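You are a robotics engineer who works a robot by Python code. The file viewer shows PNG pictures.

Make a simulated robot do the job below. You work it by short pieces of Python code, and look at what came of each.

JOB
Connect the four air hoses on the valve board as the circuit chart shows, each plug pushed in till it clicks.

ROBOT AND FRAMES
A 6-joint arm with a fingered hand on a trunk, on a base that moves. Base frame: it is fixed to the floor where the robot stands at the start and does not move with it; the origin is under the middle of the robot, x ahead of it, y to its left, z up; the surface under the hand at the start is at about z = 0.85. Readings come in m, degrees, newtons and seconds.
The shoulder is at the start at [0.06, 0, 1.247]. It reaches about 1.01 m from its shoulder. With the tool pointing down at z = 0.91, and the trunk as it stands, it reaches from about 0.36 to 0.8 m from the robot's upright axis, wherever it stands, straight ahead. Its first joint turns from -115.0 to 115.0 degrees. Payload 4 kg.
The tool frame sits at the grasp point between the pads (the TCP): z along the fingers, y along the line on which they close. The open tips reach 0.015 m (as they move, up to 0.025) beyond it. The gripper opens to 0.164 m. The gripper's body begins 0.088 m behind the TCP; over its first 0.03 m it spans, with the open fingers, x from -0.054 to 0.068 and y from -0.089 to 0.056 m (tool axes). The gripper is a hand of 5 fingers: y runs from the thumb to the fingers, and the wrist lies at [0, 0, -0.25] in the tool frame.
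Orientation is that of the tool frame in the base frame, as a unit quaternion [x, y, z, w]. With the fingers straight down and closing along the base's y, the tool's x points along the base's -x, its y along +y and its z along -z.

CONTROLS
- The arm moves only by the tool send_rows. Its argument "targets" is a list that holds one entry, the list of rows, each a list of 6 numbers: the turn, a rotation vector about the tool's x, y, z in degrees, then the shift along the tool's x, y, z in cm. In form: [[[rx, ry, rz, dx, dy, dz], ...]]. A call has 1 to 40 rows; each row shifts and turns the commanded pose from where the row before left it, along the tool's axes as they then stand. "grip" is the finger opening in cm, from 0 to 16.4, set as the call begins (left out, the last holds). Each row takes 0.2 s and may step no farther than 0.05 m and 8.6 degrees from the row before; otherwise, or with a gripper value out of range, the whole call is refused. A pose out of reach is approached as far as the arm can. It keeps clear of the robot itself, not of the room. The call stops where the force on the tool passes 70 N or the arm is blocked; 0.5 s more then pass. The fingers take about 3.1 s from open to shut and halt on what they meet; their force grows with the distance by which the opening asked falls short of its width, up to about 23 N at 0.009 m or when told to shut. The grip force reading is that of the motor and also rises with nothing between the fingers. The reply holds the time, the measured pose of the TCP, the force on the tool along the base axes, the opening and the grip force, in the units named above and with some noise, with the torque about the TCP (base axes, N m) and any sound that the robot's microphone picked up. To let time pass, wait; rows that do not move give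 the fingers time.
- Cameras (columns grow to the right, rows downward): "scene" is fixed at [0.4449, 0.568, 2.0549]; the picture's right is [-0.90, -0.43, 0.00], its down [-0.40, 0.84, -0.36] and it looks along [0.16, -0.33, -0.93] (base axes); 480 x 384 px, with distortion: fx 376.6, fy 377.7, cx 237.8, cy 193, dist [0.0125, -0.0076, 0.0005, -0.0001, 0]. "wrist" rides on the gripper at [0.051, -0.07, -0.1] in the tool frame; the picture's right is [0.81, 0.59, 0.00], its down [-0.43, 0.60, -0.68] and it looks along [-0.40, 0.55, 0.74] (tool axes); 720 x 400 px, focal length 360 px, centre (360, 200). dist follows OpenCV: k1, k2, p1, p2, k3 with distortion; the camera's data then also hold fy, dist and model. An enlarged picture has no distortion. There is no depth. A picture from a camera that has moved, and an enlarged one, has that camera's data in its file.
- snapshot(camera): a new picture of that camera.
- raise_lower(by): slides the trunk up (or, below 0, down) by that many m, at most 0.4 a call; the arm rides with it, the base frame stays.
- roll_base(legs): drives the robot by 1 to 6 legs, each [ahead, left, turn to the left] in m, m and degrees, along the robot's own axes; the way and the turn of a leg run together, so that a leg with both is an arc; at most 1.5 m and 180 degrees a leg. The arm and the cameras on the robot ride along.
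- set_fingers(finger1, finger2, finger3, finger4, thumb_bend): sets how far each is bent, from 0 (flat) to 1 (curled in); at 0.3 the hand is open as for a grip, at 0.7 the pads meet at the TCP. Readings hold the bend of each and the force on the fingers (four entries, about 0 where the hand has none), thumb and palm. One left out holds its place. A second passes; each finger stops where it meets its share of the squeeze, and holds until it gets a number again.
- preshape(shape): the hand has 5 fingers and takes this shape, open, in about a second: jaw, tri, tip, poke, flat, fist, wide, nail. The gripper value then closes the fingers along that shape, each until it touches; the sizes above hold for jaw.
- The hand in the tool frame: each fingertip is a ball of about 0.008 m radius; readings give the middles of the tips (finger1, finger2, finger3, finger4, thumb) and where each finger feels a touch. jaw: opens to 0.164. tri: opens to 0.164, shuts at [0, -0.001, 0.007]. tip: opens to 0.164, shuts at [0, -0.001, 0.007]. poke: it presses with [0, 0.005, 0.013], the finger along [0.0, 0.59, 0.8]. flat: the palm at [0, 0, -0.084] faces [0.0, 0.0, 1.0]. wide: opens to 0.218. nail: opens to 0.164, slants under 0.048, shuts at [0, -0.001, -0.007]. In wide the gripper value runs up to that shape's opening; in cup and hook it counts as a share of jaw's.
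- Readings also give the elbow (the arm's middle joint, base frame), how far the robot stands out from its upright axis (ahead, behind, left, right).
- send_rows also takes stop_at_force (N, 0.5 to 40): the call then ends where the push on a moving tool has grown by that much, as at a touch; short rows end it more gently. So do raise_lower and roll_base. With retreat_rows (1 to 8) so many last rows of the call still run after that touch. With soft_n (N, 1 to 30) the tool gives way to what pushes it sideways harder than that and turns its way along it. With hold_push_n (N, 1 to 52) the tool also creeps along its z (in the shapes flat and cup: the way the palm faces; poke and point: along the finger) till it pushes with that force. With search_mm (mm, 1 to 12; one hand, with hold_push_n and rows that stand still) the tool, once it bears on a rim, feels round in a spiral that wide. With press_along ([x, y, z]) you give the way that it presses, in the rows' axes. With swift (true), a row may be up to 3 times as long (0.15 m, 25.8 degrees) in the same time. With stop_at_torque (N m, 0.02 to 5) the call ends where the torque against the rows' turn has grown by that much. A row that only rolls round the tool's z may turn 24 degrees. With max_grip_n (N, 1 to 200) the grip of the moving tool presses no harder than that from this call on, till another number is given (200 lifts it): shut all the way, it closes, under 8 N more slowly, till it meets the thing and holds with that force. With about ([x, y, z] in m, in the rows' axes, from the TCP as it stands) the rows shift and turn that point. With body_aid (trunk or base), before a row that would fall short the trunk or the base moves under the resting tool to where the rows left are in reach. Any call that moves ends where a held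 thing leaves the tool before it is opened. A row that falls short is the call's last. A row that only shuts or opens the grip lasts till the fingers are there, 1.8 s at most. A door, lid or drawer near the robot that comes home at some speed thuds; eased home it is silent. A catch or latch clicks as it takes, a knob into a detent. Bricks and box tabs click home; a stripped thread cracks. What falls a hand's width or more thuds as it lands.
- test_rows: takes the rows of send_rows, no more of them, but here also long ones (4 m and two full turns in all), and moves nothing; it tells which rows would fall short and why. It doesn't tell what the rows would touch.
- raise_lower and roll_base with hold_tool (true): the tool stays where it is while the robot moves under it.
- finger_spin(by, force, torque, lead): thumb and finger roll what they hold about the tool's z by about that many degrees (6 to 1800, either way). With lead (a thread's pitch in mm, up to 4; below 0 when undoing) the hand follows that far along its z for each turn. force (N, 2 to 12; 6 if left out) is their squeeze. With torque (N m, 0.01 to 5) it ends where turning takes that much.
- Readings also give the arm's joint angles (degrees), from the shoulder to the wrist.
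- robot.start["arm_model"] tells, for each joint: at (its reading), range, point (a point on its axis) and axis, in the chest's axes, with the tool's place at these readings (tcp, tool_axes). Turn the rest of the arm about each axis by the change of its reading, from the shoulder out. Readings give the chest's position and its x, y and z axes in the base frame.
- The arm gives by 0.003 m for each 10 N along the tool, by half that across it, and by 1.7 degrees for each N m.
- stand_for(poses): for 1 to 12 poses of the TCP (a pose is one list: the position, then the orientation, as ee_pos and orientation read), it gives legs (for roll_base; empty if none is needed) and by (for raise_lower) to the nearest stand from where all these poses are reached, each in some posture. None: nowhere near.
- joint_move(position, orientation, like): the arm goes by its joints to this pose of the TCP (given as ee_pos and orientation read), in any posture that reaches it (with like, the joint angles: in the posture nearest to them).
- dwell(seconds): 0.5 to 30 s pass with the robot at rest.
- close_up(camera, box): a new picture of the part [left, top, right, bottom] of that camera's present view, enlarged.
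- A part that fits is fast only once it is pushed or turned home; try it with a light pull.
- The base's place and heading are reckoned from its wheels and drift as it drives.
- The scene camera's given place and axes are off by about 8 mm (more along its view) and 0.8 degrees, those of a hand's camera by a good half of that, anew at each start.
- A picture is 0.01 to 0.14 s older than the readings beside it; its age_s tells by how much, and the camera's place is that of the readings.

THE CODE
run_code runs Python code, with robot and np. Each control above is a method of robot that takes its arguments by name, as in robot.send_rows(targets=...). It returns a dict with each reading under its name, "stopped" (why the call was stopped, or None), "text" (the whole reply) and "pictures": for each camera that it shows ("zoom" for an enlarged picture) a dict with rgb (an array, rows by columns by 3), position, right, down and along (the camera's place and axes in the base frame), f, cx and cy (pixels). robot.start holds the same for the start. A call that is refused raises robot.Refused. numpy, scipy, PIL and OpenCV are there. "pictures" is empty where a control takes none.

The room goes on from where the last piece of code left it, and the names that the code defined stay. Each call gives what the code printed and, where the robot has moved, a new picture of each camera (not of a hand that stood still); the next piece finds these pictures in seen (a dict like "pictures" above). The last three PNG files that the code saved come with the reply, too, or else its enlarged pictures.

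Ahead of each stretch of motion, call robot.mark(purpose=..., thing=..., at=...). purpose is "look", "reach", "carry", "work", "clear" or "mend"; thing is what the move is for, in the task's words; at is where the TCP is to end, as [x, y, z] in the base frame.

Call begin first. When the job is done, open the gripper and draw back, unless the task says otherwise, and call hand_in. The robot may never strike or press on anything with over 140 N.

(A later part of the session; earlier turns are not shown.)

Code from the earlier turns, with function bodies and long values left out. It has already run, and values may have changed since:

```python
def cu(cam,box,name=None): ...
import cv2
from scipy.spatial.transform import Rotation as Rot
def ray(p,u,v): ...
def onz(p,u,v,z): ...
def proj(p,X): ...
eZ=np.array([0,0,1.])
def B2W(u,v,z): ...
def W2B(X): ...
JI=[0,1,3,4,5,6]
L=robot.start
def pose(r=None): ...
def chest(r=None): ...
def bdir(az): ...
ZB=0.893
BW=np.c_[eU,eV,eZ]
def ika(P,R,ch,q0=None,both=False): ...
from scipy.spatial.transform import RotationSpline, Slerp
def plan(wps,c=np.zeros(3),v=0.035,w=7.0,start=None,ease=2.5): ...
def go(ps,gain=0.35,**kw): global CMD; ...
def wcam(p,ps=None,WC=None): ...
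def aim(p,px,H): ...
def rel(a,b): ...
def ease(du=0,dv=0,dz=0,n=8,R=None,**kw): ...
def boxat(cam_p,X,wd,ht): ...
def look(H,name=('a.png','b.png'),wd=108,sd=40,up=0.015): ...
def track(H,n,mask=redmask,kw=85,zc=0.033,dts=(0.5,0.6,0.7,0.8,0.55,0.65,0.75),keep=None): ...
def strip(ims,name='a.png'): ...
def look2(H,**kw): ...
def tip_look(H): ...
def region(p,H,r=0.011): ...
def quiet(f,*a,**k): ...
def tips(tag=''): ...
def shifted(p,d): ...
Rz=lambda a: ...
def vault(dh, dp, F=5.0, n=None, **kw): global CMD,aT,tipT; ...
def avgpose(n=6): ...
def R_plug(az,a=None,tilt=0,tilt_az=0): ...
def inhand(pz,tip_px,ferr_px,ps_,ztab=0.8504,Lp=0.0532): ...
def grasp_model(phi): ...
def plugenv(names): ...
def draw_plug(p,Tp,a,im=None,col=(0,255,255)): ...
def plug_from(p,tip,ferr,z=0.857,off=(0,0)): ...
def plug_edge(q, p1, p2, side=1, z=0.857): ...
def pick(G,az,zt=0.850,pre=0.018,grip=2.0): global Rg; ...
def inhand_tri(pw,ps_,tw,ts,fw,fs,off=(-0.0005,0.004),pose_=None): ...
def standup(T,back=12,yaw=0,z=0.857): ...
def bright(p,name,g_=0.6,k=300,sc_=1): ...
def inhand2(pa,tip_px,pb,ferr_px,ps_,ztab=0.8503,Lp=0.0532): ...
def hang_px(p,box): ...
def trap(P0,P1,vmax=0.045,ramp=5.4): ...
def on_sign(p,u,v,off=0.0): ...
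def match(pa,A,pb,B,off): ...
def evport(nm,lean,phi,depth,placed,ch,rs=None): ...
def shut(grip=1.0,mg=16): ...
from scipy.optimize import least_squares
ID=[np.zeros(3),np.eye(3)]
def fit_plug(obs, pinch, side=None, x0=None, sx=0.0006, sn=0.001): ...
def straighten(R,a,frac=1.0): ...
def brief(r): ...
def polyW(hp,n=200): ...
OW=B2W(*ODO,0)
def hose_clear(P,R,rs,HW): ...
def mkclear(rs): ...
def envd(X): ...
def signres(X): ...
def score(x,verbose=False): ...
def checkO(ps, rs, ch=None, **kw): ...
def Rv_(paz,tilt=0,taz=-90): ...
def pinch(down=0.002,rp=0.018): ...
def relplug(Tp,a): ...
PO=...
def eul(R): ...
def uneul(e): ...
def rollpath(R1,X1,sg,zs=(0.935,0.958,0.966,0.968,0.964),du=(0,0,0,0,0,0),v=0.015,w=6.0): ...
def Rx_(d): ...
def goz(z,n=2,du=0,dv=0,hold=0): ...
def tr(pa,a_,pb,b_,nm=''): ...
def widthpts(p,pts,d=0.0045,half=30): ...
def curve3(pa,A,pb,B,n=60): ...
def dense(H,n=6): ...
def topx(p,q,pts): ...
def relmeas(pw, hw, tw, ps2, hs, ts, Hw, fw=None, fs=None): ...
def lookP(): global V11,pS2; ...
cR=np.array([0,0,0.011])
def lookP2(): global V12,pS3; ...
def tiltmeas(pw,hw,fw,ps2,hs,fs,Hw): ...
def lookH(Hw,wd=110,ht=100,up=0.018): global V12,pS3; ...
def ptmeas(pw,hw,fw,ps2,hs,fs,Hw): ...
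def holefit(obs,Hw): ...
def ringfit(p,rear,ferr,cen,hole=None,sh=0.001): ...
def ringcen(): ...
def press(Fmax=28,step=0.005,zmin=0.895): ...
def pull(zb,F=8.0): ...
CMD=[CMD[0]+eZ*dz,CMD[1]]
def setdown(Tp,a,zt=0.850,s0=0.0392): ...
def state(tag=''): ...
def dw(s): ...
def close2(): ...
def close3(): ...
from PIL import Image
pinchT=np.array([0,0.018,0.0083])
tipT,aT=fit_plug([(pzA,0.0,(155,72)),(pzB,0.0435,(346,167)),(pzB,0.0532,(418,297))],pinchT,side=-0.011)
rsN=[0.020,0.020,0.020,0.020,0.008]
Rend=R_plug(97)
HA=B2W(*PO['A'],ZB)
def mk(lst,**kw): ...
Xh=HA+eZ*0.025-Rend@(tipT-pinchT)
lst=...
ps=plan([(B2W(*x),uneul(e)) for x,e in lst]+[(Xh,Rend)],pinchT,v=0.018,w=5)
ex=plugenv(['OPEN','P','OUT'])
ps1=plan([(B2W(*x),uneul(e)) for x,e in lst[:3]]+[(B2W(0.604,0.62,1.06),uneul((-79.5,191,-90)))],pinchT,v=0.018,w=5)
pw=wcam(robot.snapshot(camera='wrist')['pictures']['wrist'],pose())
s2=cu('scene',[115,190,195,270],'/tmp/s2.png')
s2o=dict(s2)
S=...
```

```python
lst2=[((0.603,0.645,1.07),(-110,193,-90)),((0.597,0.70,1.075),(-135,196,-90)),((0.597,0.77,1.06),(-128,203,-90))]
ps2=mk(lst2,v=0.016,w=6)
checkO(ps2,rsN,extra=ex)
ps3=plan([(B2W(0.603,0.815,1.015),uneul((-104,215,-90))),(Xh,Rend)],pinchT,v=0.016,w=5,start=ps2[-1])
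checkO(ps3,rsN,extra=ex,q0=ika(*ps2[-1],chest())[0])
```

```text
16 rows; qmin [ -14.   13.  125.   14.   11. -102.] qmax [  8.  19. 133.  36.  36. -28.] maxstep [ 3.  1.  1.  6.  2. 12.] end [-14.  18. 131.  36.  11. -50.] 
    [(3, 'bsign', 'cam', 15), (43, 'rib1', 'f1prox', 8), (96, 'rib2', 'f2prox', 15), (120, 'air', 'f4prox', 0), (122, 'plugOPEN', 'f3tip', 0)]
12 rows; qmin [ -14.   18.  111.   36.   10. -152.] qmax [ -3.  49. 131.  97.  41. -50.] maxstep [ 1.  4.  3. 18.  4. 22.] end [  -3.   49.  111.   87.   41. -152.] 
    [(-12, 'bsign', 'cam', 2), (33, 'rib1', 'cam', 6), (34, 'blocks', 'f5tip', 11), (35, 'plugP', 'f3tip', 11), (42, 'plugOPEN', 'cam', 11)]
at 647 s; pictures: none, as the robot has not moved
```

```python
for u_,b1,b2,z_ in [(0.61,186,188,1.075),(0.615,186,190,1.08),(0.62,186,190,1.075)]:
    lst2=[((0.606,0.645,1.07),(-108,188,-90)),((u_,0.70,z_),(-135,b1,-90)),((u_,0.775,z_-0.005),(-128,b2,-90))]
    ps2=mk(lst2,v=0.016,w=6)
    checkO(ps2,rsN,extra=ex)
    ps3=plan([(B2W(u_,0.82,1.04),uneul((-100,204,-90))),(B2W(0.611,0.832,0.995),uneul((-87,219,-90))),(Xh,Rend)],pinchT,v=0.016,w=5,start=ps2[-1])
    checkO(ps3,rsN,extra=ex,q0=ika(*ps2[-1],chest())[0])
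```

```text
16 rows; qmin [ -16.   16.  117.    3.   32. -102.] qmax [  8.  23. 127.  19.  36. -17.] maxstep [ 2.  1.  1.  2.  1. 10.] end [-16.  23. 117.   4.  33. -17.] 
    [(44, 'bsign', 'f1prox', 6), (56, 'rib1', 'f1prox', 5), (99, 'rib2', 'f1prox', 15), (120, 'air', 'f4prox', 0), (122, 'plugOPEN', 'f3tip', 0)]
16 rows; qmin [ -16.   23.  111.    4.   23. -152.] qmax [ -3.  49. 119.  87.  41. -17.] maxstep [ 2.  3.  1. 11.  4. 15.] end [  -3.   49.  111.   87.   41. -152.] 
    [(20, 'bsign', 'cam', 5), (34, 'blocks', 'f5tip', 15), (35, 'plugP', 'f3tip', 15), (42, 'plugOPEN', 'cam', 15), (44, 'rib1', 'cam', 8)]
16 rows; qmin [ -15.   16.  118.    3.   31. -102.] qmax [  8.  22. 127.  19.  36. -17.] maxstep [ 2.  1.  2.  2.  1. 10.] end [-15.  22. 118.   5.  31. -19.] 
    [(45, 'bsign', 'f1prox', 5), (56, 'rib1', 'f1prox', 5), (102, 'rib2', 'f1prox', 15), (120, 'air', 'f4prox', 0), (122, 'plugOPEN', 'f3tip', 0)]
15 rows; qmin [ -15.   22.  111.    5.   23. -152.] qmax [ -3.  49. 118.  87.  41. -19.] maxstep [ 2.  4.  1. 11.  4. 15.] end [  -3.   49.  111.   87.   41. -152.] 
    [(25, 'bsign', 'cam', 5), (34, 'blocks', 'f5tip', 14), (35, 'plugP', 'f3tip', 14), (42, 'plugOPEN', 'cam', 14), (46, 'cone', 'f5prox', 14)]
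16 rows; qmin [ -15.   16.  117.    3.   31. -102.] qmax [  8.  23. 127.  19.  36. -18.] maxstep [ 2.  1.  2.  2.  1. 10.] end [-15.  23. 117.   5.  31. -20.] 
    [(43, 'bsign', 'cam', 15), (57, 'rib1', 'f1prox', 5), (103, 'rib2', 'f1prox', 15), (120, 'air', 'f4prox', 0), (122, 'plugOPEN', 'f3tip', 0)]
15 rows; qmin [ -15.   23.  111.    5.   24. -152.] qmax [ -3.  49. 117.  87.  41. -20.] maxstep [ 2.  3.  1. 11.  4. 15.] end [  -3.   49.  111.   87.   41. -152.] 
    [(30, 'bsign', 'cam', 4), (34, 'blocks', 'f5tip', 14), (35, 'plugP', 'f3tip', 14), (42, 'plugOPEN', 'cam', 14), (46, 'cone', 'f5prox', 14)]
at 647 s; pictures: none, as the robot has not moved
```

```python
u_,b1,b2,z_=(0.612,186,189,1.078)
lst2=[((0.606,0.645,1.07),(-108,188,-90)),((u_,0.70,z_),(-135,b1,-90)),((u_,0.775,z_-0.005),(-128,b2,-90))]
ps2=mk(lst2,v=0.016,w=6)
r=go(ps2);state()
s2=cu('scene',[70,170,200,274],'/tmp/s2.png')
```

```text
t 651.6 stopped None B [0.6002 0.7591 1.0762] F [-0.2, 0.7, 0.6] T [0.01, 0.01, 0.04] q [-15.0, 22.0, 0.0, 117.8, 5.1, 31.6, -19.1]
  bend [0.64, 0.64, 0.64, 0.64, 0.7] ff [0.0, 5.3, 5.4, 0.0, 0.0, 0.0] gap 0.004 gf 5.0 {'touch': [None, [0.007, 0.0169, 0.0065], [-0.0064, 0.0167, 0.0074], None, None]}
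  meas-cmd mm [-0.  -0.8 -2.2] deg [0.18 0.27 0.06]
 t 651.6 r [20.1 20.2 20.6 19.9  8. ] az [ 36. -40.] sep 25.2 [0.0, 5.3, 5.4, 0.0, 0.0] gf 5.0 z 1.0762 Fz 0.6
at 652 s; pictures: scene, wrist, s2.png
```

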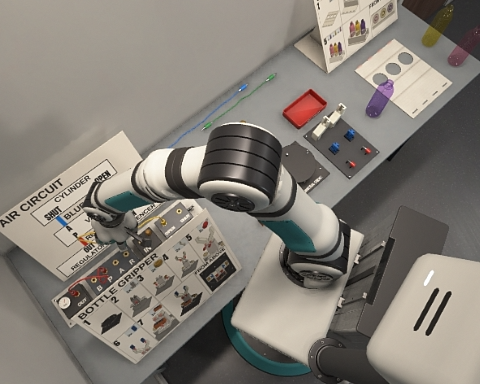

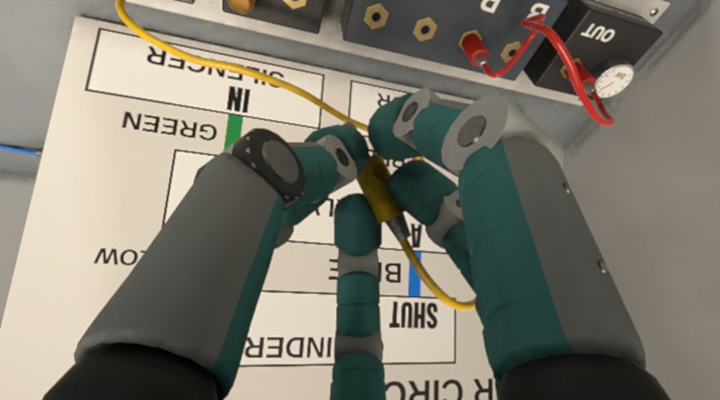

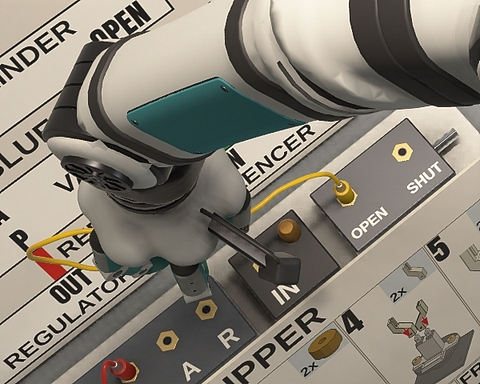

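```python
ps3=plan([(B2W(0.617,0.82,1.045),uneul((-102,203,-90))),(B2W(0.613,0.832,0.995),uneul((-88,219,-90))),(Xh,Rend)],pinchT,v=0.014,w=5)
checkO(ps3,rsN,extra=ex)
r=go(ps3);state()
s2=cu('scene',[70,170,200,274],'/tmp/s2.png')
zA=wcam(cu('wrist',[290,70,470,270],'/tmp/zA.png'),pose())
```

```text
16 rows; qmin [ -15.   22.  111.    5.   23. -152.] qmax [ -3.  49. 118.  87.  42. -19.] maxstep [ 2.  3.  1. 12.  3. 16.] end [  -3.   49.  111.   87.   42. -152.] 
    [(27, 'bsign', 'cam', 5), (34, 'blocks', 'f5tip', 15), (35, 'plugP', 'f3tip', 15), (42, 'plugOPEN', 'cam', 15), (46, 'cone', 'f5prox', 15)]
t 655.3 stopped None B [0.6101 0.8161 0.9473] F [0.5, -0.3, 0.8] T [0.01, 0.01, 0.0] q [-3.0, 49.0, 0.0, 112.0, 88.0, 41.0, -152.6]
  bend [0.64, 0.64, 0.64, 0.64, 0.7] ff [0.0, 5.3, 5.3, 0.1, 0.0, 0.0] gap 0.004 gf 5.9 {'touch': [None, [0.0072, 0.017, 0.0074], [-0.0068, 0.0171, 0.0069], None, None]}
  meas-cmd mm [0.2 0.8 0.9] deg [-0.34 -0.26 -0.23]
 t 655.3 r [20.1 20.2 19.9 19.9  8. ] az [ 36. -36.] sep 23.5 [0.0, 5.3, 5.3, 0.1, 0.0] gf 5.9 z 0.9473 Fz 0.8
at 655 s; pictures: scene, wrist, s2.png, zA.png
```

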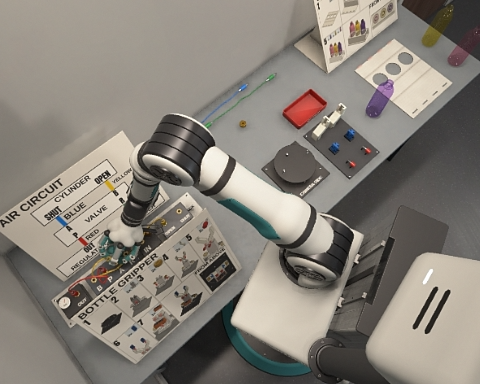

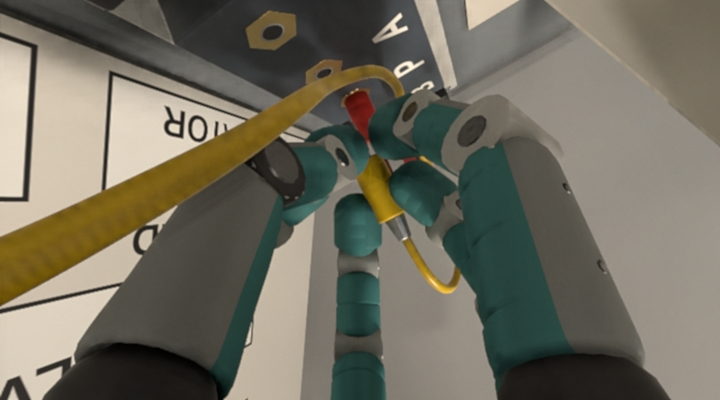

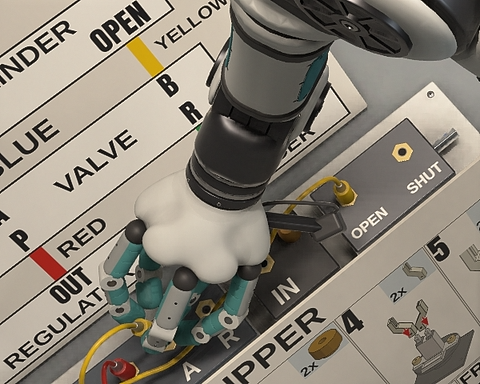

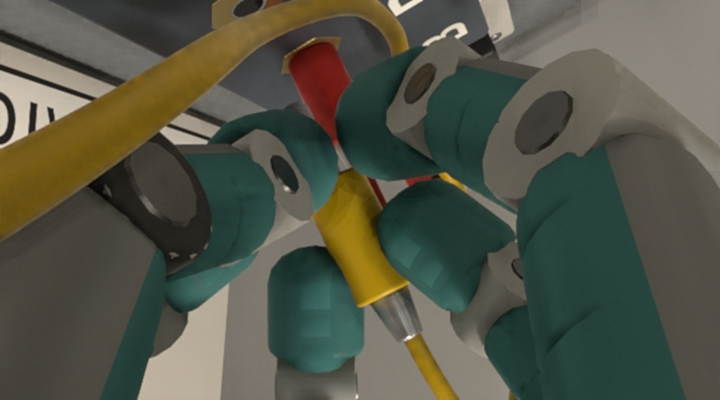

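```python
s2=cu('scene',[70,240,150,304],'/tmp/s2.png');Image.fromarray(s2['rgb']).resize((960,768),Image.LANCZOS).save('/tmp/s2.png')
zA=wcam(cu('wrist',[290,30,470,130],'/tmp/zA.png'),pose())
pw=wcam(robot.snapshot(camera='wrist')['pictures']['wrist'],pose());Image.fromarray(pw['rgb']).resize((1440,800),Image.LANCZOS).save('/tmp/w1.png')
print(W2B(pw['position']))
```

```text
[0.574  0.6905 0.9721]
at 655 s; pictures: s2.png, zA.png, w1.png
```

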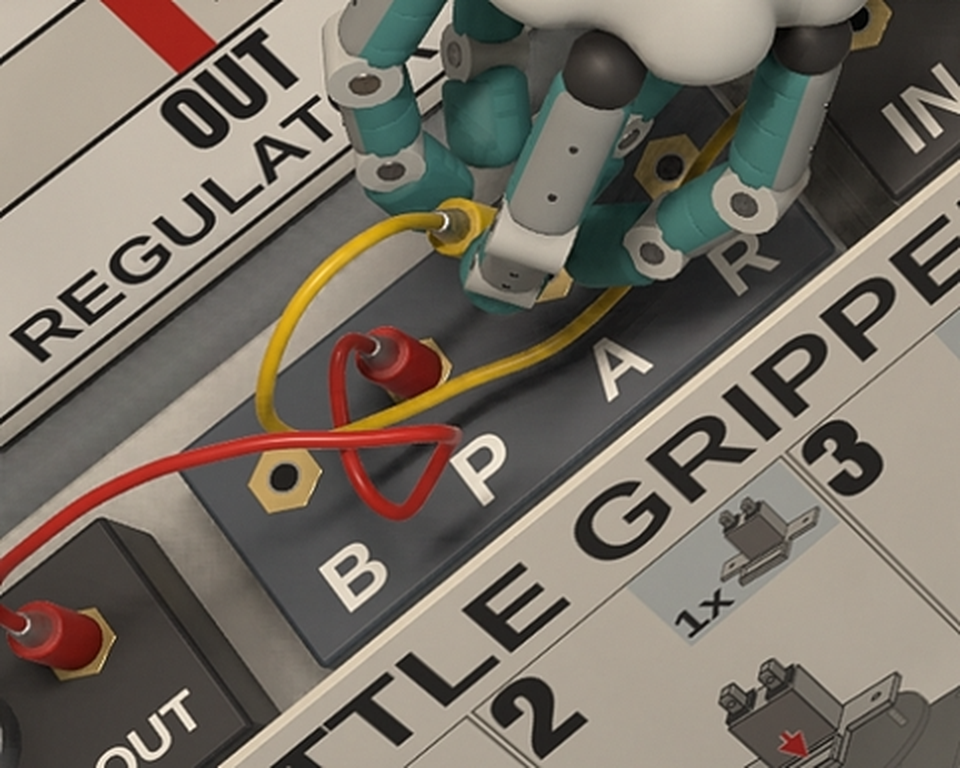

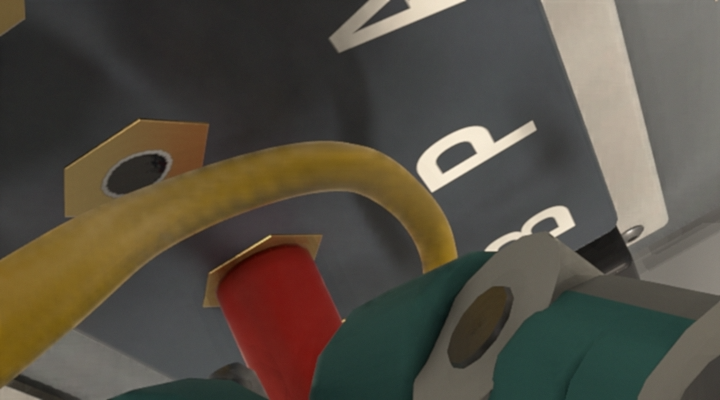

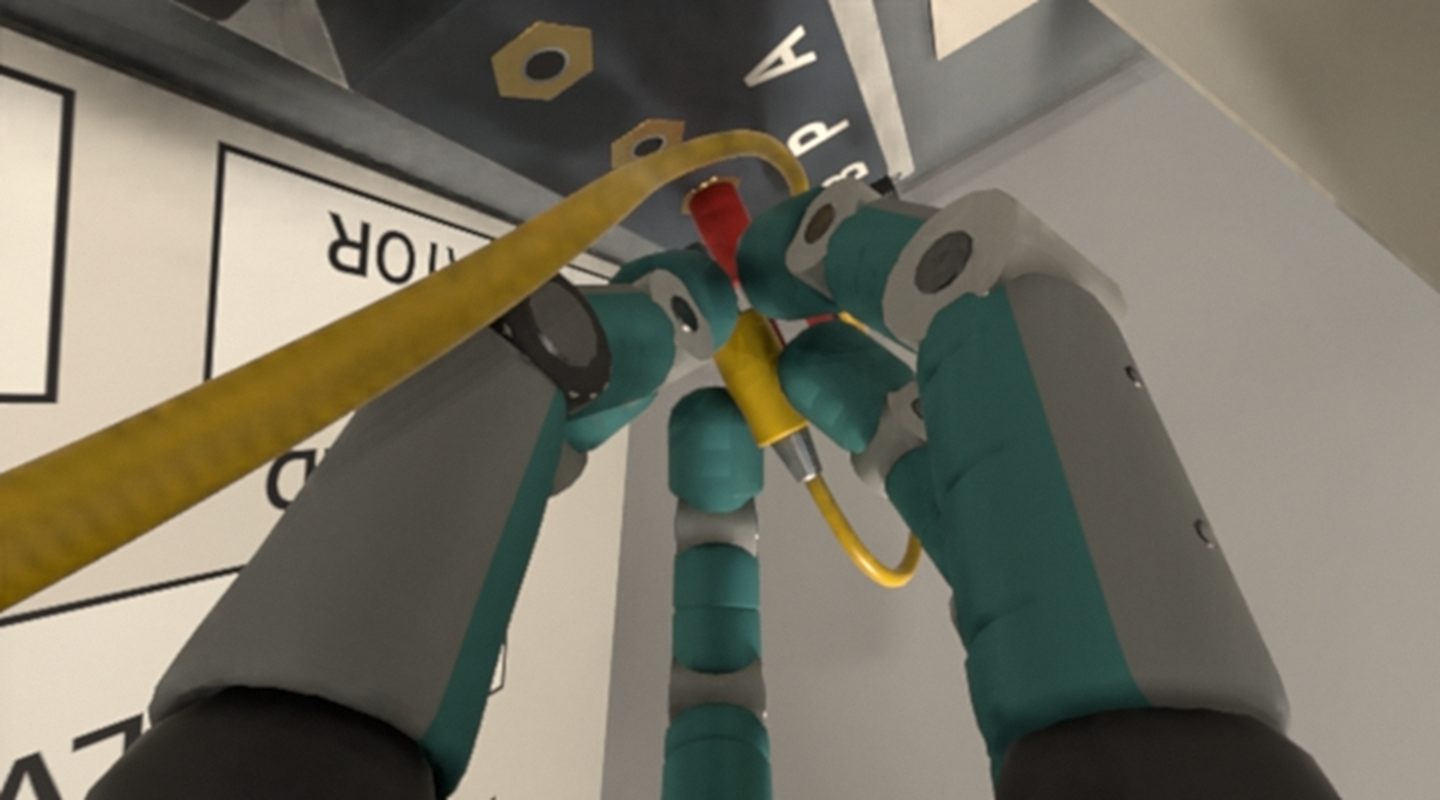

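```python
s2o=dict(s2);s2o['position']=np.array(s2['position'])+OW
Ys=np.array([(870,5),(800,65),(745,115),(690,170),(660,235),(620,295),(560,340),(500,365),(440,390),(380,420),(330,437),(280,428),(265,390),(280,325),(330,260),(390,225),(440,220)])/2
Yl=curve3(pw,np.array([(0,540),(250,410),(500,280),(630,185),(720,145),(770,150),(800,185),(850,320),(905,348)])/2,s2o,Ys[:12])
Yu=curve3(pw,np.array([(920,545),(895,577),(850,540),(815,485)])/2,s2o,Ys[12:])
def widthy(p,pts,d=0.0036,half=30,col='y'):
    im=cv2.GaussianBlur(p['rgb'].astype(np.float32),(0,0),0.8)
    R_,G_,B_=im[...,0],im[...,1],im[...,2]
    red={'y':((R_+G_)/2-B_)/((R_+G_)/2+B_+10),'r':(R_-G_)/(R_+G_+10),'b':(B_-R_)/(B_+R_+10),'g':(G_-R_)/(G_+R_+10)}[col]
    from scipy.ndimage import map_coordinates
    out=[];pts=np.array(pts,float)
    for i,c_ in enumerate(pts):
        t=pts[min(i+1,len(pts)-1)]-pts[max(i-1,0)];t/=np.linalg.norm(t);n=np.array([-t[1],t[0]])
        s=np.arange(-half,half,0.25);v=np.mean([map_coordinates(red,((c_+t*k)[None]+s[:,None]*n).T[::-1],order=1,mode='nearest') for k in (-2,0,2)],0)
        m=v>0.5*(v.max()+np.median(np.r_[v[:10],v[-10:]]));k=np.argmax(v);a=k;b=k
        while a>0 and m[a-1]: a-=1
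        while b<len(m)-1 and m[b+1]: b+=1
        o,d1=ray(p,*(c_+n*s[a]));_,d2=ray(p,*(c_+n*s[b]));ang=np.arccos(d1@d2/np.linalg.norm(d1)/np.linalg.norm(d2))
        dm=(d1+d2);dm/=np.linalg.norm(dm);X=o+dm*d/ang;out.append(X);print(np.round(c_),round(s[b]-s[a],1),round(d/ang,3),W2B(X))
    return out
Yw=widthy(pw,np.array([(30,525),(250,410),(500,280),(590,215),(720,145)])/2,half=45)
Yw2=widthy(zA,[(250,175),(330,168),(400,190),(437,245)],half=50)
P_,R_=pose();print([W2B(P_+R_@np.array(t)).round(4).tolist() for t in L['fingertips']], W2B(P_+R_@tipT))
```

```text
[  0. 270.] [435.   2.] [0.5903 0.7155 0.9626] 15.2
[125. 205.] [435.   2.] [0.5929 0.7211 0.9571] 11.3
[250. 140.] [435.   2.] [0.5901 0.7273 0.9531] 4.6
[315.   92.5] [432.   5.] [0.5862 0.7306 0.9513] 0.0
[360.   72.5] [339.  99.] [0.5899 0.7957 0.9198] 0.0
[385.  75.] [327. 121.] [0.5843 0.8066 0.9198] 0.0
[400.   92.5] [331. 116.] [0.5821 0.803  0.9291] 0.0
[425. 160.] [365.  65.] [0.5815 0.7732 0.9575] 0.0
[452.5 174. ] [344.  87.] [0.578  0.7868 0.9617] 0.0
[460.  272.5] [140. 163.] [0.5992 0.8758 0.9979] 0.0
[447.5 288.5] [192. 114.] [0.6023 0.8446 0.9976] 0.1
[425. 270.] [191. 115.] [0.6073 0.8463 0.9871] 0.9
[407.5 242.5] [165. 130.] [0.6138 0.8617 0.9739] 0.0
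[ 15. 262.] 57.0 0.032 [0.6016 0.7053 0.9635]
[125. 205.] 46.0 0.035 [0.5989 0.7118 0.9608]
[250. 140.] 29.5 0.049 [0.5962 0.7292 0.9524]
[295. 108.] 23.0 0.062 [0.594  0.7427 0.9451]
[360.  72.] 12.0 0.12 [0.59  0.797 0.919]
[250. 175.] 52.2 0.111 [0.5911 0.7888 0.9227]
[330. 168.] 42.0 0.14 [0.5884 0.8156 0.9119]
[400. 190.] 42.0 0.137 [0.5841 0.8161 0.9174]
[437. 245.] 37.0 0.152 [0.5843 0.8319 0.9174]
[[0.5911, 0.8138, 0.9384], [0.5963, 0.8319, 0.9528], [0.6197, 0.833, 0.9544], [0.6291, 0.8185, 0.9392], [0.6108, 0.8154, 0.9366]] [0.6084 0.8331 0.9188]
at 655 s; pictures: none, as the robot has not moved
```

```python
pzA=cu('wrist',[315,100,435,167],'/tmp/zA.png');pzB=cu('wrist',[335,190,455,257],'/tmp/zB.png')
for nm,p in (('zA',pzA),('zB',pzB)):
    q=wcam(p,ID);print(nm,[np.round(proj(q,tipT-aT*s)) for s in (0,0.0435,0.0532)])
q=wcam(cu('wrist',[290,110,470,290]),ID);Image.fromarray(draw_plug(q,tipT,aT)).save('/tmp/fit.png')
```

```text
zA [array([214., 145.]), array([472., 703.]), array([532., 834.])]
zB [array([  95., -392.]), array([352., 166.]), array([413., 296.])]
at 655 s; pictures: zA.png, zB.png, fit.png
```

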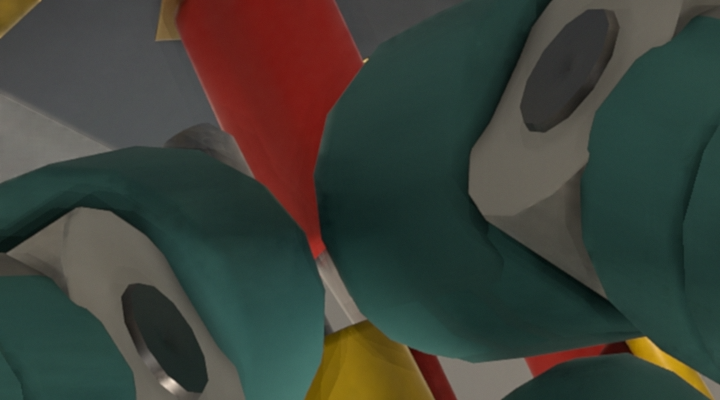

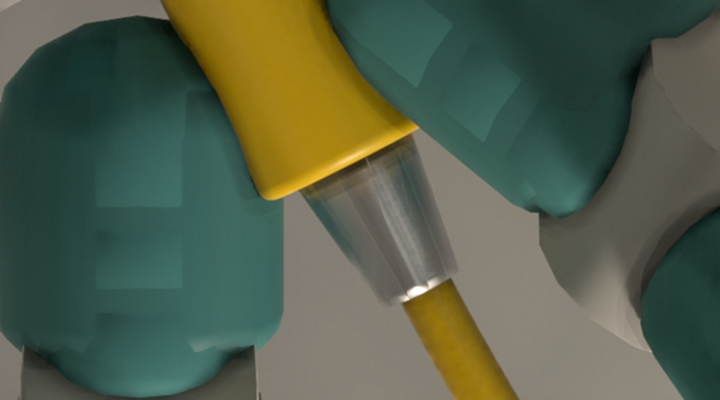

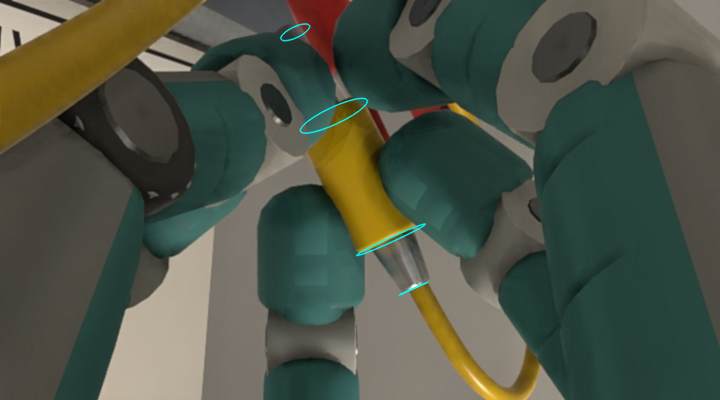

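```python
tipT,aT=fit_plug([(pzA,0.0,(187,150)),(pzB,0.0435,(343,166)),(pzB,0.0532,(424,293))],pinchT,side=-0.011)
P_,R_=pose();print('tip',W2B(P_+R_@tipT),'axis',(R_@aT)@BW)
zH=wcam(cu('wrist',[290,40,380,90],'/tmp/zH.png'),pose())
q=wcam(pzA,ID);Image.fromarray(draw_plug(q,tipT,aT)).save('/tmp/fit.png')
print(proj(zH,HA))
```

```text
tip [-1.7 -8.4 31.4] a [-0.0361 -0.7107  0.7025] phi 45.3 res [ 0.   0.9  2.7 -0.8 -2.4 -0.3 -0.7 -2.1  1. ] s 35.1
tip [0.6101 0.8318 0.9188] axis [ 0.046  -0.0233 -0.9987]
[297.7292 251.8375]
at 655 s; pictures: zH.png, fit.png
```

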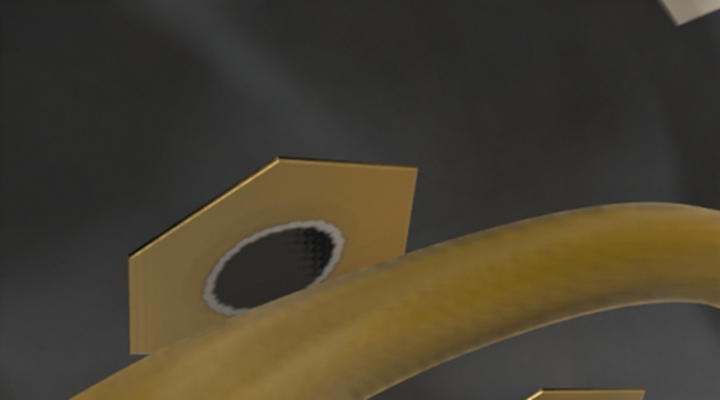

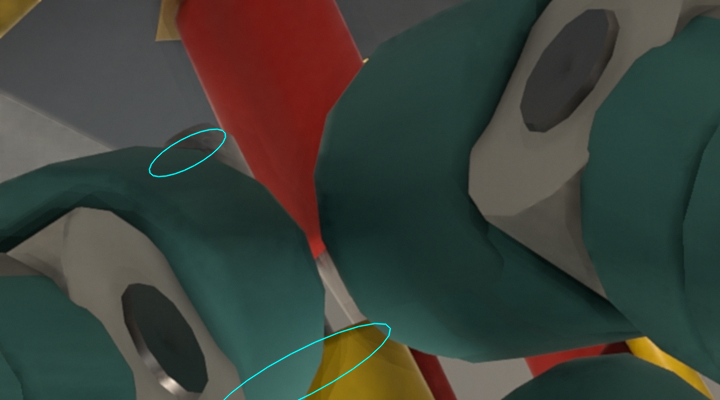

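```python
Hm=onz(zH,274,270,ZB);print(W2B(Hm))
Rn=straighten(CMD[1],aT);print(eul(Rn))
Ht=B2W(W2B(Hm)[0],0.5*(W2B(Hm)[1]+0.8325),ZB)
ps=plan([(Ht+eZ*0.004,Rn)],tipT,v=0.005,w=2)
checkO(ps,rsN,extra=ex)
robot.mark(purpose='carry',thing='yellow hose, second plug: stand it in port A for the regrip',at=[float(x) for x in ps[-1][0]])
r=go(ps,stop_at_force=2.5);state()
zH=wcam(cu('wrist',[305,90,395,140],'/tmp/zH.png'),pose())
P_,R_=pose();print('tip',W2B(P_+R_@tipT),proj(zH,P_+R_@tipT),proj(zH,P_+R_@tipT-eZ*((P_+R_@tipT)[2]-ZB)))
s2=cu('scene',[70,240,150,304],'/tmp/s2.png')
```

```text
[0.6097 0.8328 0.893 ]
[ 98.8181 134.6292  92.9108]
7 rows; qmin [  -3.   49.  108.   87.   41. -153.] qmax [  -2.   54.  112.   88.   43. -151.] maxstep [0. 1. 1. 1. 0. 1.] end [  -2.   54.  108.   87.   43. -151.] 
    [(13, 'blocks', 'f5tip', 6), (29, 'plugOPEN', 'cam', 6), (29, 'plugP', 'f3tip', 5), (30, 'cone', 'f5prox', 6), (35, 'air', 'f4prox', 6)]
t 657.2 stopped None B [0.6102 0.8157 0.9255] F [0.0, -0.3, 0.2] T [-0.01, -0.01, 0.03] q [-2.0, 53.4, 0.0, 108.7, 87.0, 43.4, -151.8]
  bend [0.64, 0.64, 0.64, 0.64, 0.7] ff [0.0, 5.3, 5.3, 0.0, 0.1, 0.1] gap 0.004 gf 5.1 {'touch': [None, [0.0073, 0.0167, 0.0073], [-0.007, 0.0169, 0.0068], None, None]}
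  meas-cmd mm [-0.8 -0.5  0.4] deg [-0.24 -0.11 -0.  ]
 t 657.2 r [20.1 20.2 19.9 19.9  8. ] az [ 36. -36.] sep 23.5 [0.0, 5.3, 5.3, 0.0, 0.1] gf 5.1 z 0.9255 Fz 0.2
tip [0.609  0.832  0.8973] [328.3584 284.5638] [292.8152 215.2148]
at 657 s; pictures: scene, wrist, zH.png, s2.png
```

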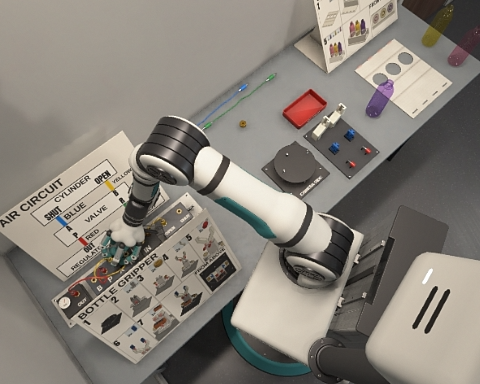

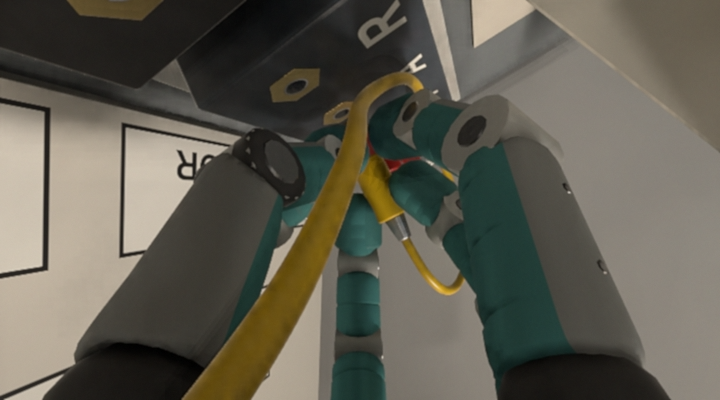

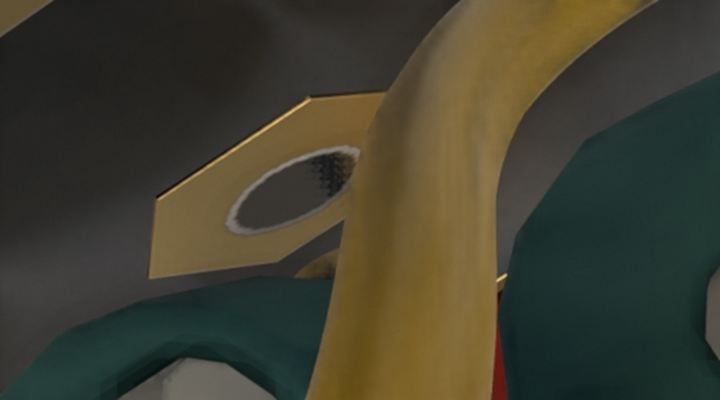

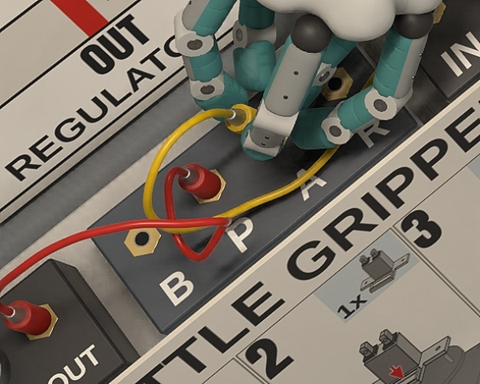

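```python
zR=wcam(cu('wrist',[260,55,368,115],'/tmp/zR.png'),pose())
print(W2B(onz(zH,295,190,ZB)))
for px in [(157,199),(307,96),(150,277),(278,261)]: print(W2B(onz(zH,*px,ZB)))
```

```text
[0.6076 0.8293 0.893 ]
[0.612  0.8206 0.893 ]
[0.6029 0.8201 0.893 ]
[0.6165 0.8284 0.893 ]
[0.6119 0.8364 0.893 ]
at 657 s; pictures: zR.png
```

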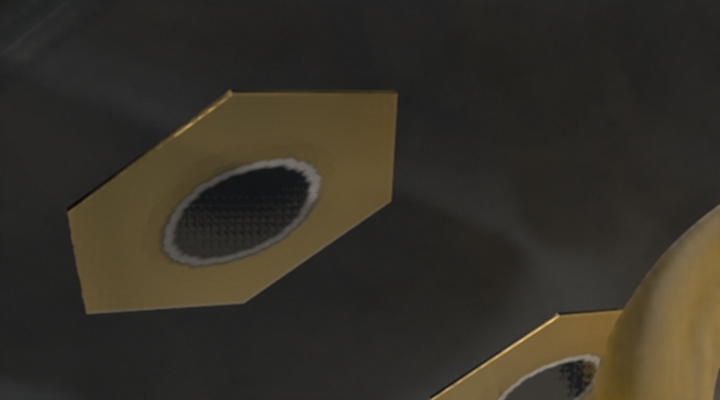

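```python
def hexfit(obs,X0,sp=0.040):
    # obs: (picture, port offset in pitches along v, corner azimuth in deg or None, px)
    def res(x):
        out=[]
        for p,k,az,px in obs:
            X=X0+B2W(*x[:3])+bdir(90+x[3])*k*sp+(0 if az is None else 0.009235*bdir(az+x[3]))
            out+=list(proj(p,X)-np.array(px))
        return np.array(out)
    s=least_squares(res,[0,0,0,0],x_scale=[1e-3]*3+[1]);print('hole',W2B(X0+B2W(*s.x[:3])),'rot',round(s.x[3],2),'rms',round(np.sqrt(np.mean(s.fun**2)),2));return X0+B2W(*s.x[:3])
obsH=[(zH,0,None,(295,190)),(zH,0,-60,(157,199)),(zH,0,-120,(307,96)),(zH,0,0,(150,277)),(zH,0,60,(278,261)),
 (zR,-1,-60,(68,211)),(zR,-1,-120,(231,92)),(zR,-1,180,(397,93)),(zR,-1,120,(391,201)),(zR,-1,60,(246,302)),(zR,-1,0,(86,314))]
Hf=hexfit(obsH,HA)
P_,R_=pose();print('tip-hole',(P_+R_@tipT-Hf)@BW*1000)
```

```text
hole [0.6083 0.8322 0.8916] rot 0.08 rms 2.92
tip-hole [ 0.6756 -0.1643  5.6561]
at 657 s; pictures: none, as the robot has not moved
```

```python
z0=pose()[0][2]-0.0057
d0=B2W(-0.0005,0.0002,0)
ps=[(CMD[0]+d0-eZ*z_,CMD[1]) for z_ in np.r_[0.002,0.004,np.arange(0.005,0.0126,0.001)]]
r=go(ps,stop_at_force=1.8);state();print('depth',(z0-pose()[0][2])*1000)
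zH=wcam(cu('wrist',[290,90,470,190],'/tmp/zH.png'),pose())
```

```text
t 659.7 stopped stopped in row 10: the force on the tool changed by as much as was asked; the commanded pose now lies on the row's line, as far along as the tool got B [0.609  0.8172 0.9156] F [-0.3, 0.2, -1.1] T [-0.01, -0.01, 0.0] q [-2.1, 54.8, 0.0, 108.1, 87.9, 43.3, -152.9]
  bend [0.64, 0.64, 0.64, 0.64, 0.7] ff [0.0, 5.2, 5.3, 0.1, 0.0, 0.1] gap 0.004 gf 5.3 {'touch': [None, [0.0068, 0.0157, 0.0071], [-0.0075, 0.0175, 0.0072], None, None]}
  meas-cmd mm [-1.3  0.9  0. ] deg [-0.15 -0.07 -0.  ]
 t 659.7 r [20.1 20.1 21.4 19.9  8. ] az [ 37. -38.] sep 25.2 [0.0, 5.2, 5.3, 0.1, 0.0] gf 5.3 z 0.9156 Fz -1.1
depth 4.1999999999999815
at 660 s; pictures: scene, wrist, zH.png
```

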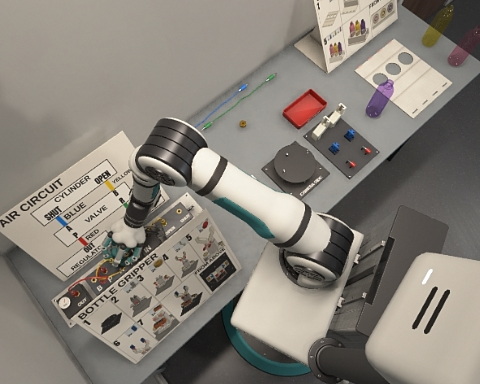

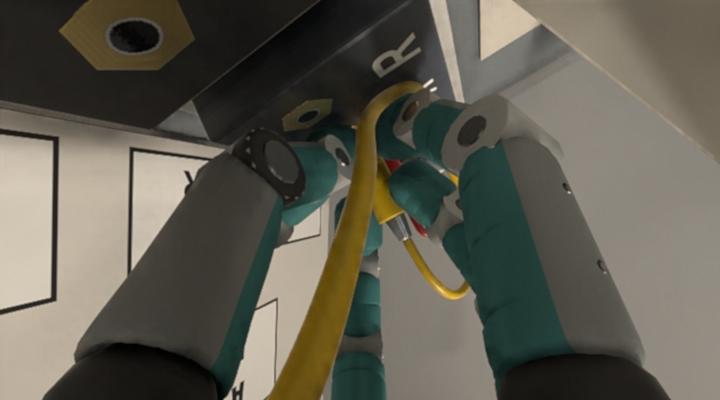

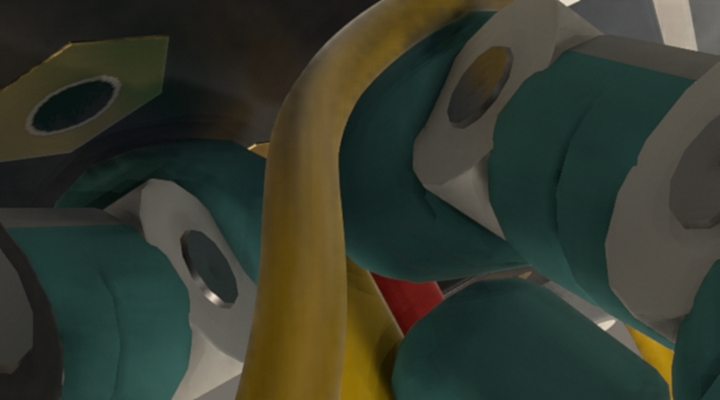

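```python
ps=[(CMD[0]-eZ*z_,CMD[1]) for z_ in (0.0015,0.003,0.004,0.005,0.0058,0.0062)]
r=go(ps,stop_at_force=6.5);state();print('depth',(z0-pose()[0][2])*1000, 'cmd',(z0-CMD[0][2])*1000)
pzB=cu('wrist',[335,190,455,257],'/tmp/zB.png')
s2=cu('scene',[70,240,150,304],'/tmp/s2.png')
```

```text
t 661.0 stopped None B [0.612  0.8152 0.9112] F [0.2, 0.8, 3.0] T [0.05, 0.01, -0.02] q [-1.9, 55.5, 0.0, 107.7, 88.0, 43.5, -153.4]
  bend [0.64, 0.64, 0.64, 0.64, 0.7] ff [0.0, 5.4, 5.5, 0.0, 0.0, 0.1] gap 0.004 gf 5.2 {'touch': [None, [0.0069, 0.0173, 0.0066], [-0.0074, 0.0175, 0.0062], None, None]}
  meas-cmd mm [ 2.2 -1.4  1.8] deg [ 0.25  0.04 -0.  ]
 t 661.0 r [20.1 20.6 21.8 19.9  8. ] az [ 37. -32.] sep 24.1 [0.0, 5.4, 5.5, 0.0, 0.0] gf 5.2 z 0.9112 Fz 3.0
depth 8.599999999999941 cmd 10.423178477717565
at 661 s; pictures: scene, wrist, zB.png, s2.png
```

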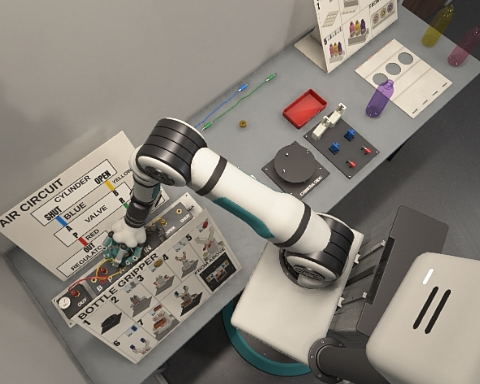

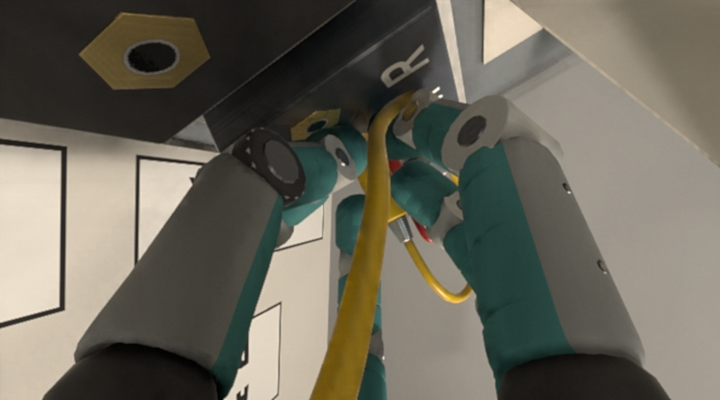

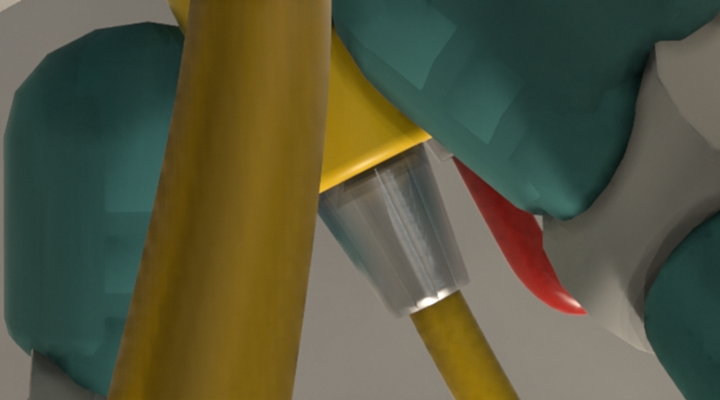

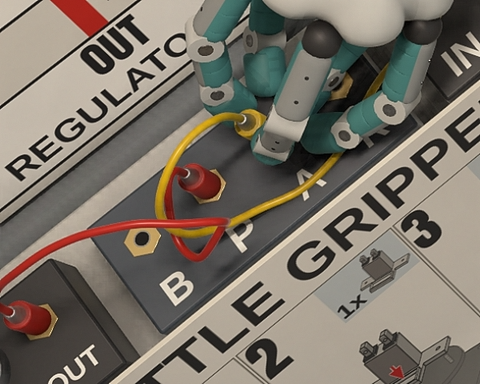

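```python
Xp=CMD[0]+CMD[1]@pinchT
Ru=Rv_(94)
Rm=Slerp([0,1],Rot.from_matrix([CMD[1],Ru]))(0.15).as_matrix()
ps=plan([(Xp-eZ*0.0008,Rm),(Xp-eZ*0.0008,Ru)],pinchT,v=0.01,w=3)
checkO(ps,rsN,extra=ex)
robot.mark(purpose='work',thing='yellow plug: swing the hand upright for the firm grasp',at=[float(x) for x in ps[-1][0]])
r=go(ps,gain=0);state()
zA=wcam(cu('wrist',[290,110,470,290],'/tmp/zA.png'),pose())
s2=cu('scene',[70,240,150,304],'/tmp/s2.png')
```

```text
18 rows; qmin [ -21.   48.   98.    0.   24. -153.] qmax [ -2.  56. 108.  88.  44. -51.] maxstep [1. 1. 1. 8. 3. 9.] end [-21.  50.  98.   0.  32. -51.] 
    [(-3, 'blocks', 'f5tip', 0), (20, 'cone', 'f5prox', 0), (21, 'plugP', 'f2mid', 16), (27, 'plugOPEN', 'cam', 0), (29, 'air', 'f4prox', 0)]
t 664.9 stopped None B [0.6096 0.8156 0.9243] F [0.2, -0.8, -3.0] T [-0.03, 0.0, 0.03] q [-20.4, 49.1, 0.0, 98.7, 0.4, 32.0, -51.9]
  bend [0.64, 0.65, 0.64, 0.64, 0.7] ff [0.0, 5.0, 5.0, 0.0, 0.1, 0.0] gap 0.004 gf 5.4 {'touch': [None, [0.0068, 0.0174, 0.0058], [-0.0071, 0.0177, 0.0069], None, None]}
  meas-cmd mm [ 0.5 -1.5  0.5] deg [0.09 0.14 0.2 ]
 t 664.9 r [20.1 19.7 22.2 19.9  8. ] az [ 36. -38.] sep 25.6 [0.0, 5.0, 5.0, 0.0, 0.1] gf 5.4 z 0.9243 Fz -3.0
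at 665 s; pictures: scene, wrist, zA.png, s2.png
```

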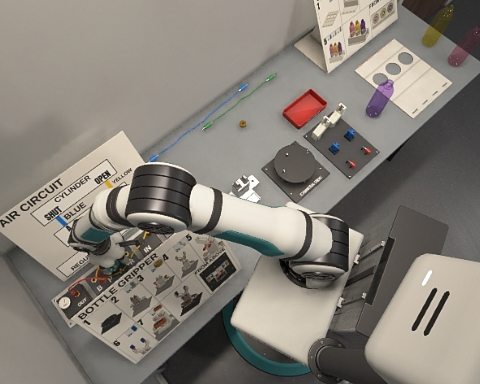

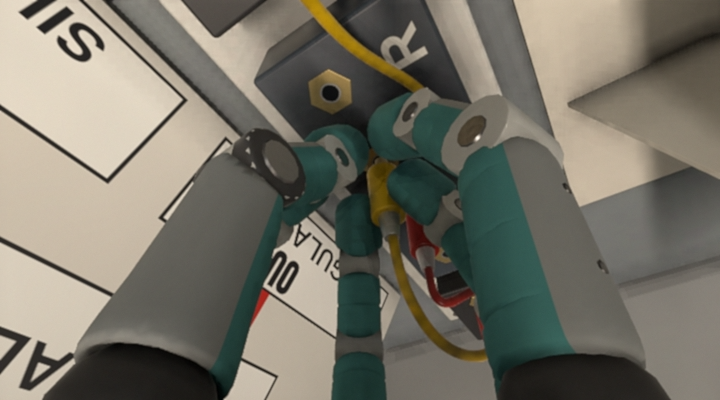

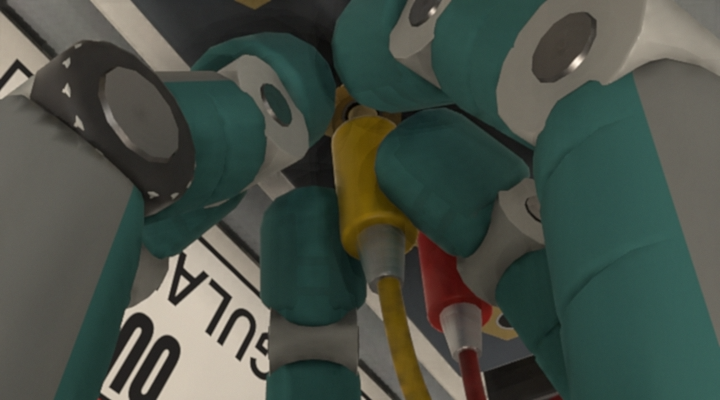

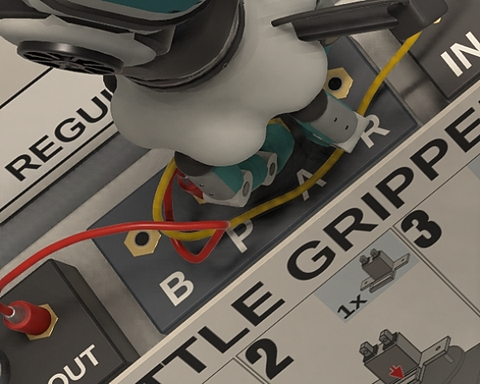

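```python
zB=wcam(cu('wrist',[340,140,430,250],'/tmp/zB.png'),pose())
zC=wcam(cu('wrist',[355,148,409,178],'/tmp/zC.png'),pose())
for d in (0.006,0.009):
    print(d,[np.round(proj(zB,HA+eZ*(s-d))) for s in (d,0.018,0.0435,0.0532)])
Image.fromarray(draw_plug(zB,HA-eZ*0.008,-eZ)).save('/tmp/fit.png')
```

```text
0.006 [array([353.,  83.]), array([358., 143.]), array([371., 298.]), array([377., 368.])]
0.009 [array([353.,  83.]), array([357., 127.]), array([369., 278.]), array([375., 346.])]
at 665 s; pictures: zB.png, zC.png, fit.png
```

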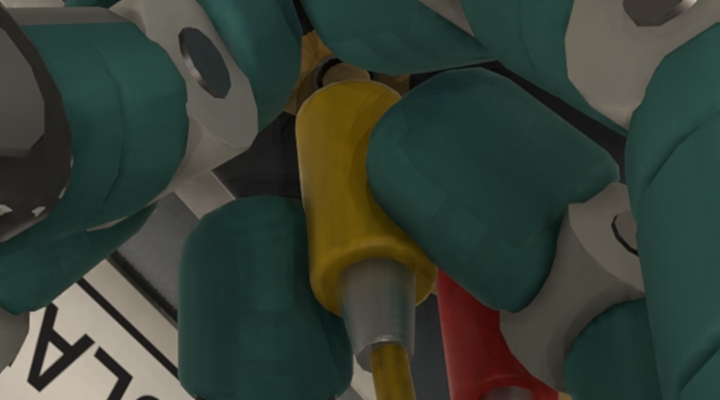

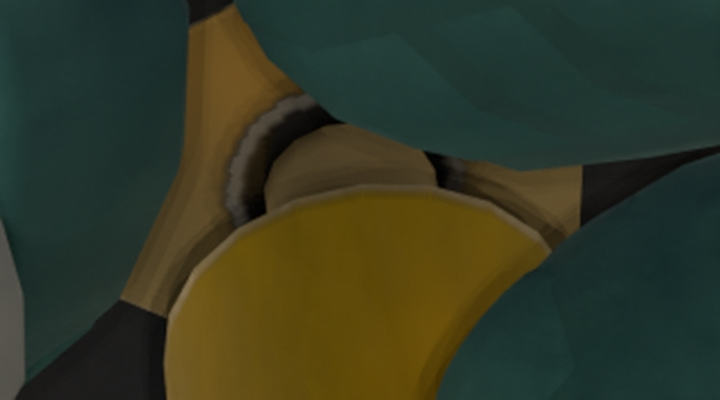

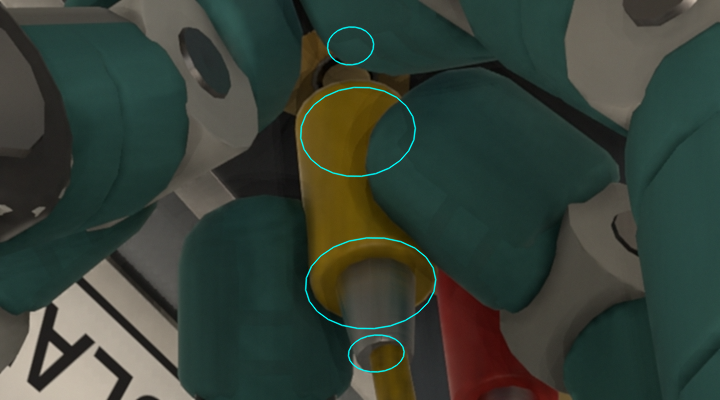

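```python
print(cR)
robot.mark(purpose='reach',thing='yellow plug standing in port A: firm ring grasp',at=[float(x) for x in HA+eZ*0.032])
r=quiet(go,[(CMD[0]-eZ*0.001,CMD[1]),(CMD[0]-eZ*0.002,CMD[1])],gain=0);brief(r)
r=quiet(go,[(CMD[0],CMD[1])]*3,gain=0,grip=3.2);state();
Xc=CMD[0]+CMD[1]@np.array([0,0.018,0]);Xc[2]=ZB+0.0325
print(W2B(Xc))
ps=plan([(Xc,CMD[1])],np.array([-0.0012,0.0018,0]),v=0.005,w=3)
r=go(ps,stop_at_force=3);state()
zA=wcam(cu('wrist',[270,90,470,290],'/tmp/zA.png'),pose())
```

```text
[0.    0.    0.011]
  t 665.6 z 0.9239 cmd 0.9218 F [-0.7, -0.9, 1.8] heard None None
 t 667.7 r [24.3 24.9 24.6 23.5 24.3] az [ 37. -34.] sep 28.9 [0.0, 0.2, 0.4, 0.0, 0.0] gf 0.1 z 0.9231 Fz 1.1
[0.6078 0.835  0.9255]
t 669.4 stopped None B [0.6062 0.8315 0.9273] F [-0.8, 0.0, 1.1] T [0.0, -0.02, -0.02] q [-21.9, 49.7, 0.0, 96.9, 0.4, 33.2, -50.6]
  bend [0.62, 0.62, 0.62, 0.63, 0.62] ff [0.0, 0.1, 0.0, 0.0, 0.0, 0.0] gap 0.0318 gf 0.1 {}
  meas-cmd mm [-0.5 -1.7  1.8] deg [0.22 0.05 0.2 ]
 t 669.4 r [24.3 24.9 24.6 23.5 24.3] az [ 37. -34.] sep 28.9 [0.0, 0.1, 0.0, 0.0, 0.0] gf 0.1 z 0.9273 Fz 1.1
at 669 s; pictures: scene, wrist, zA.png
```

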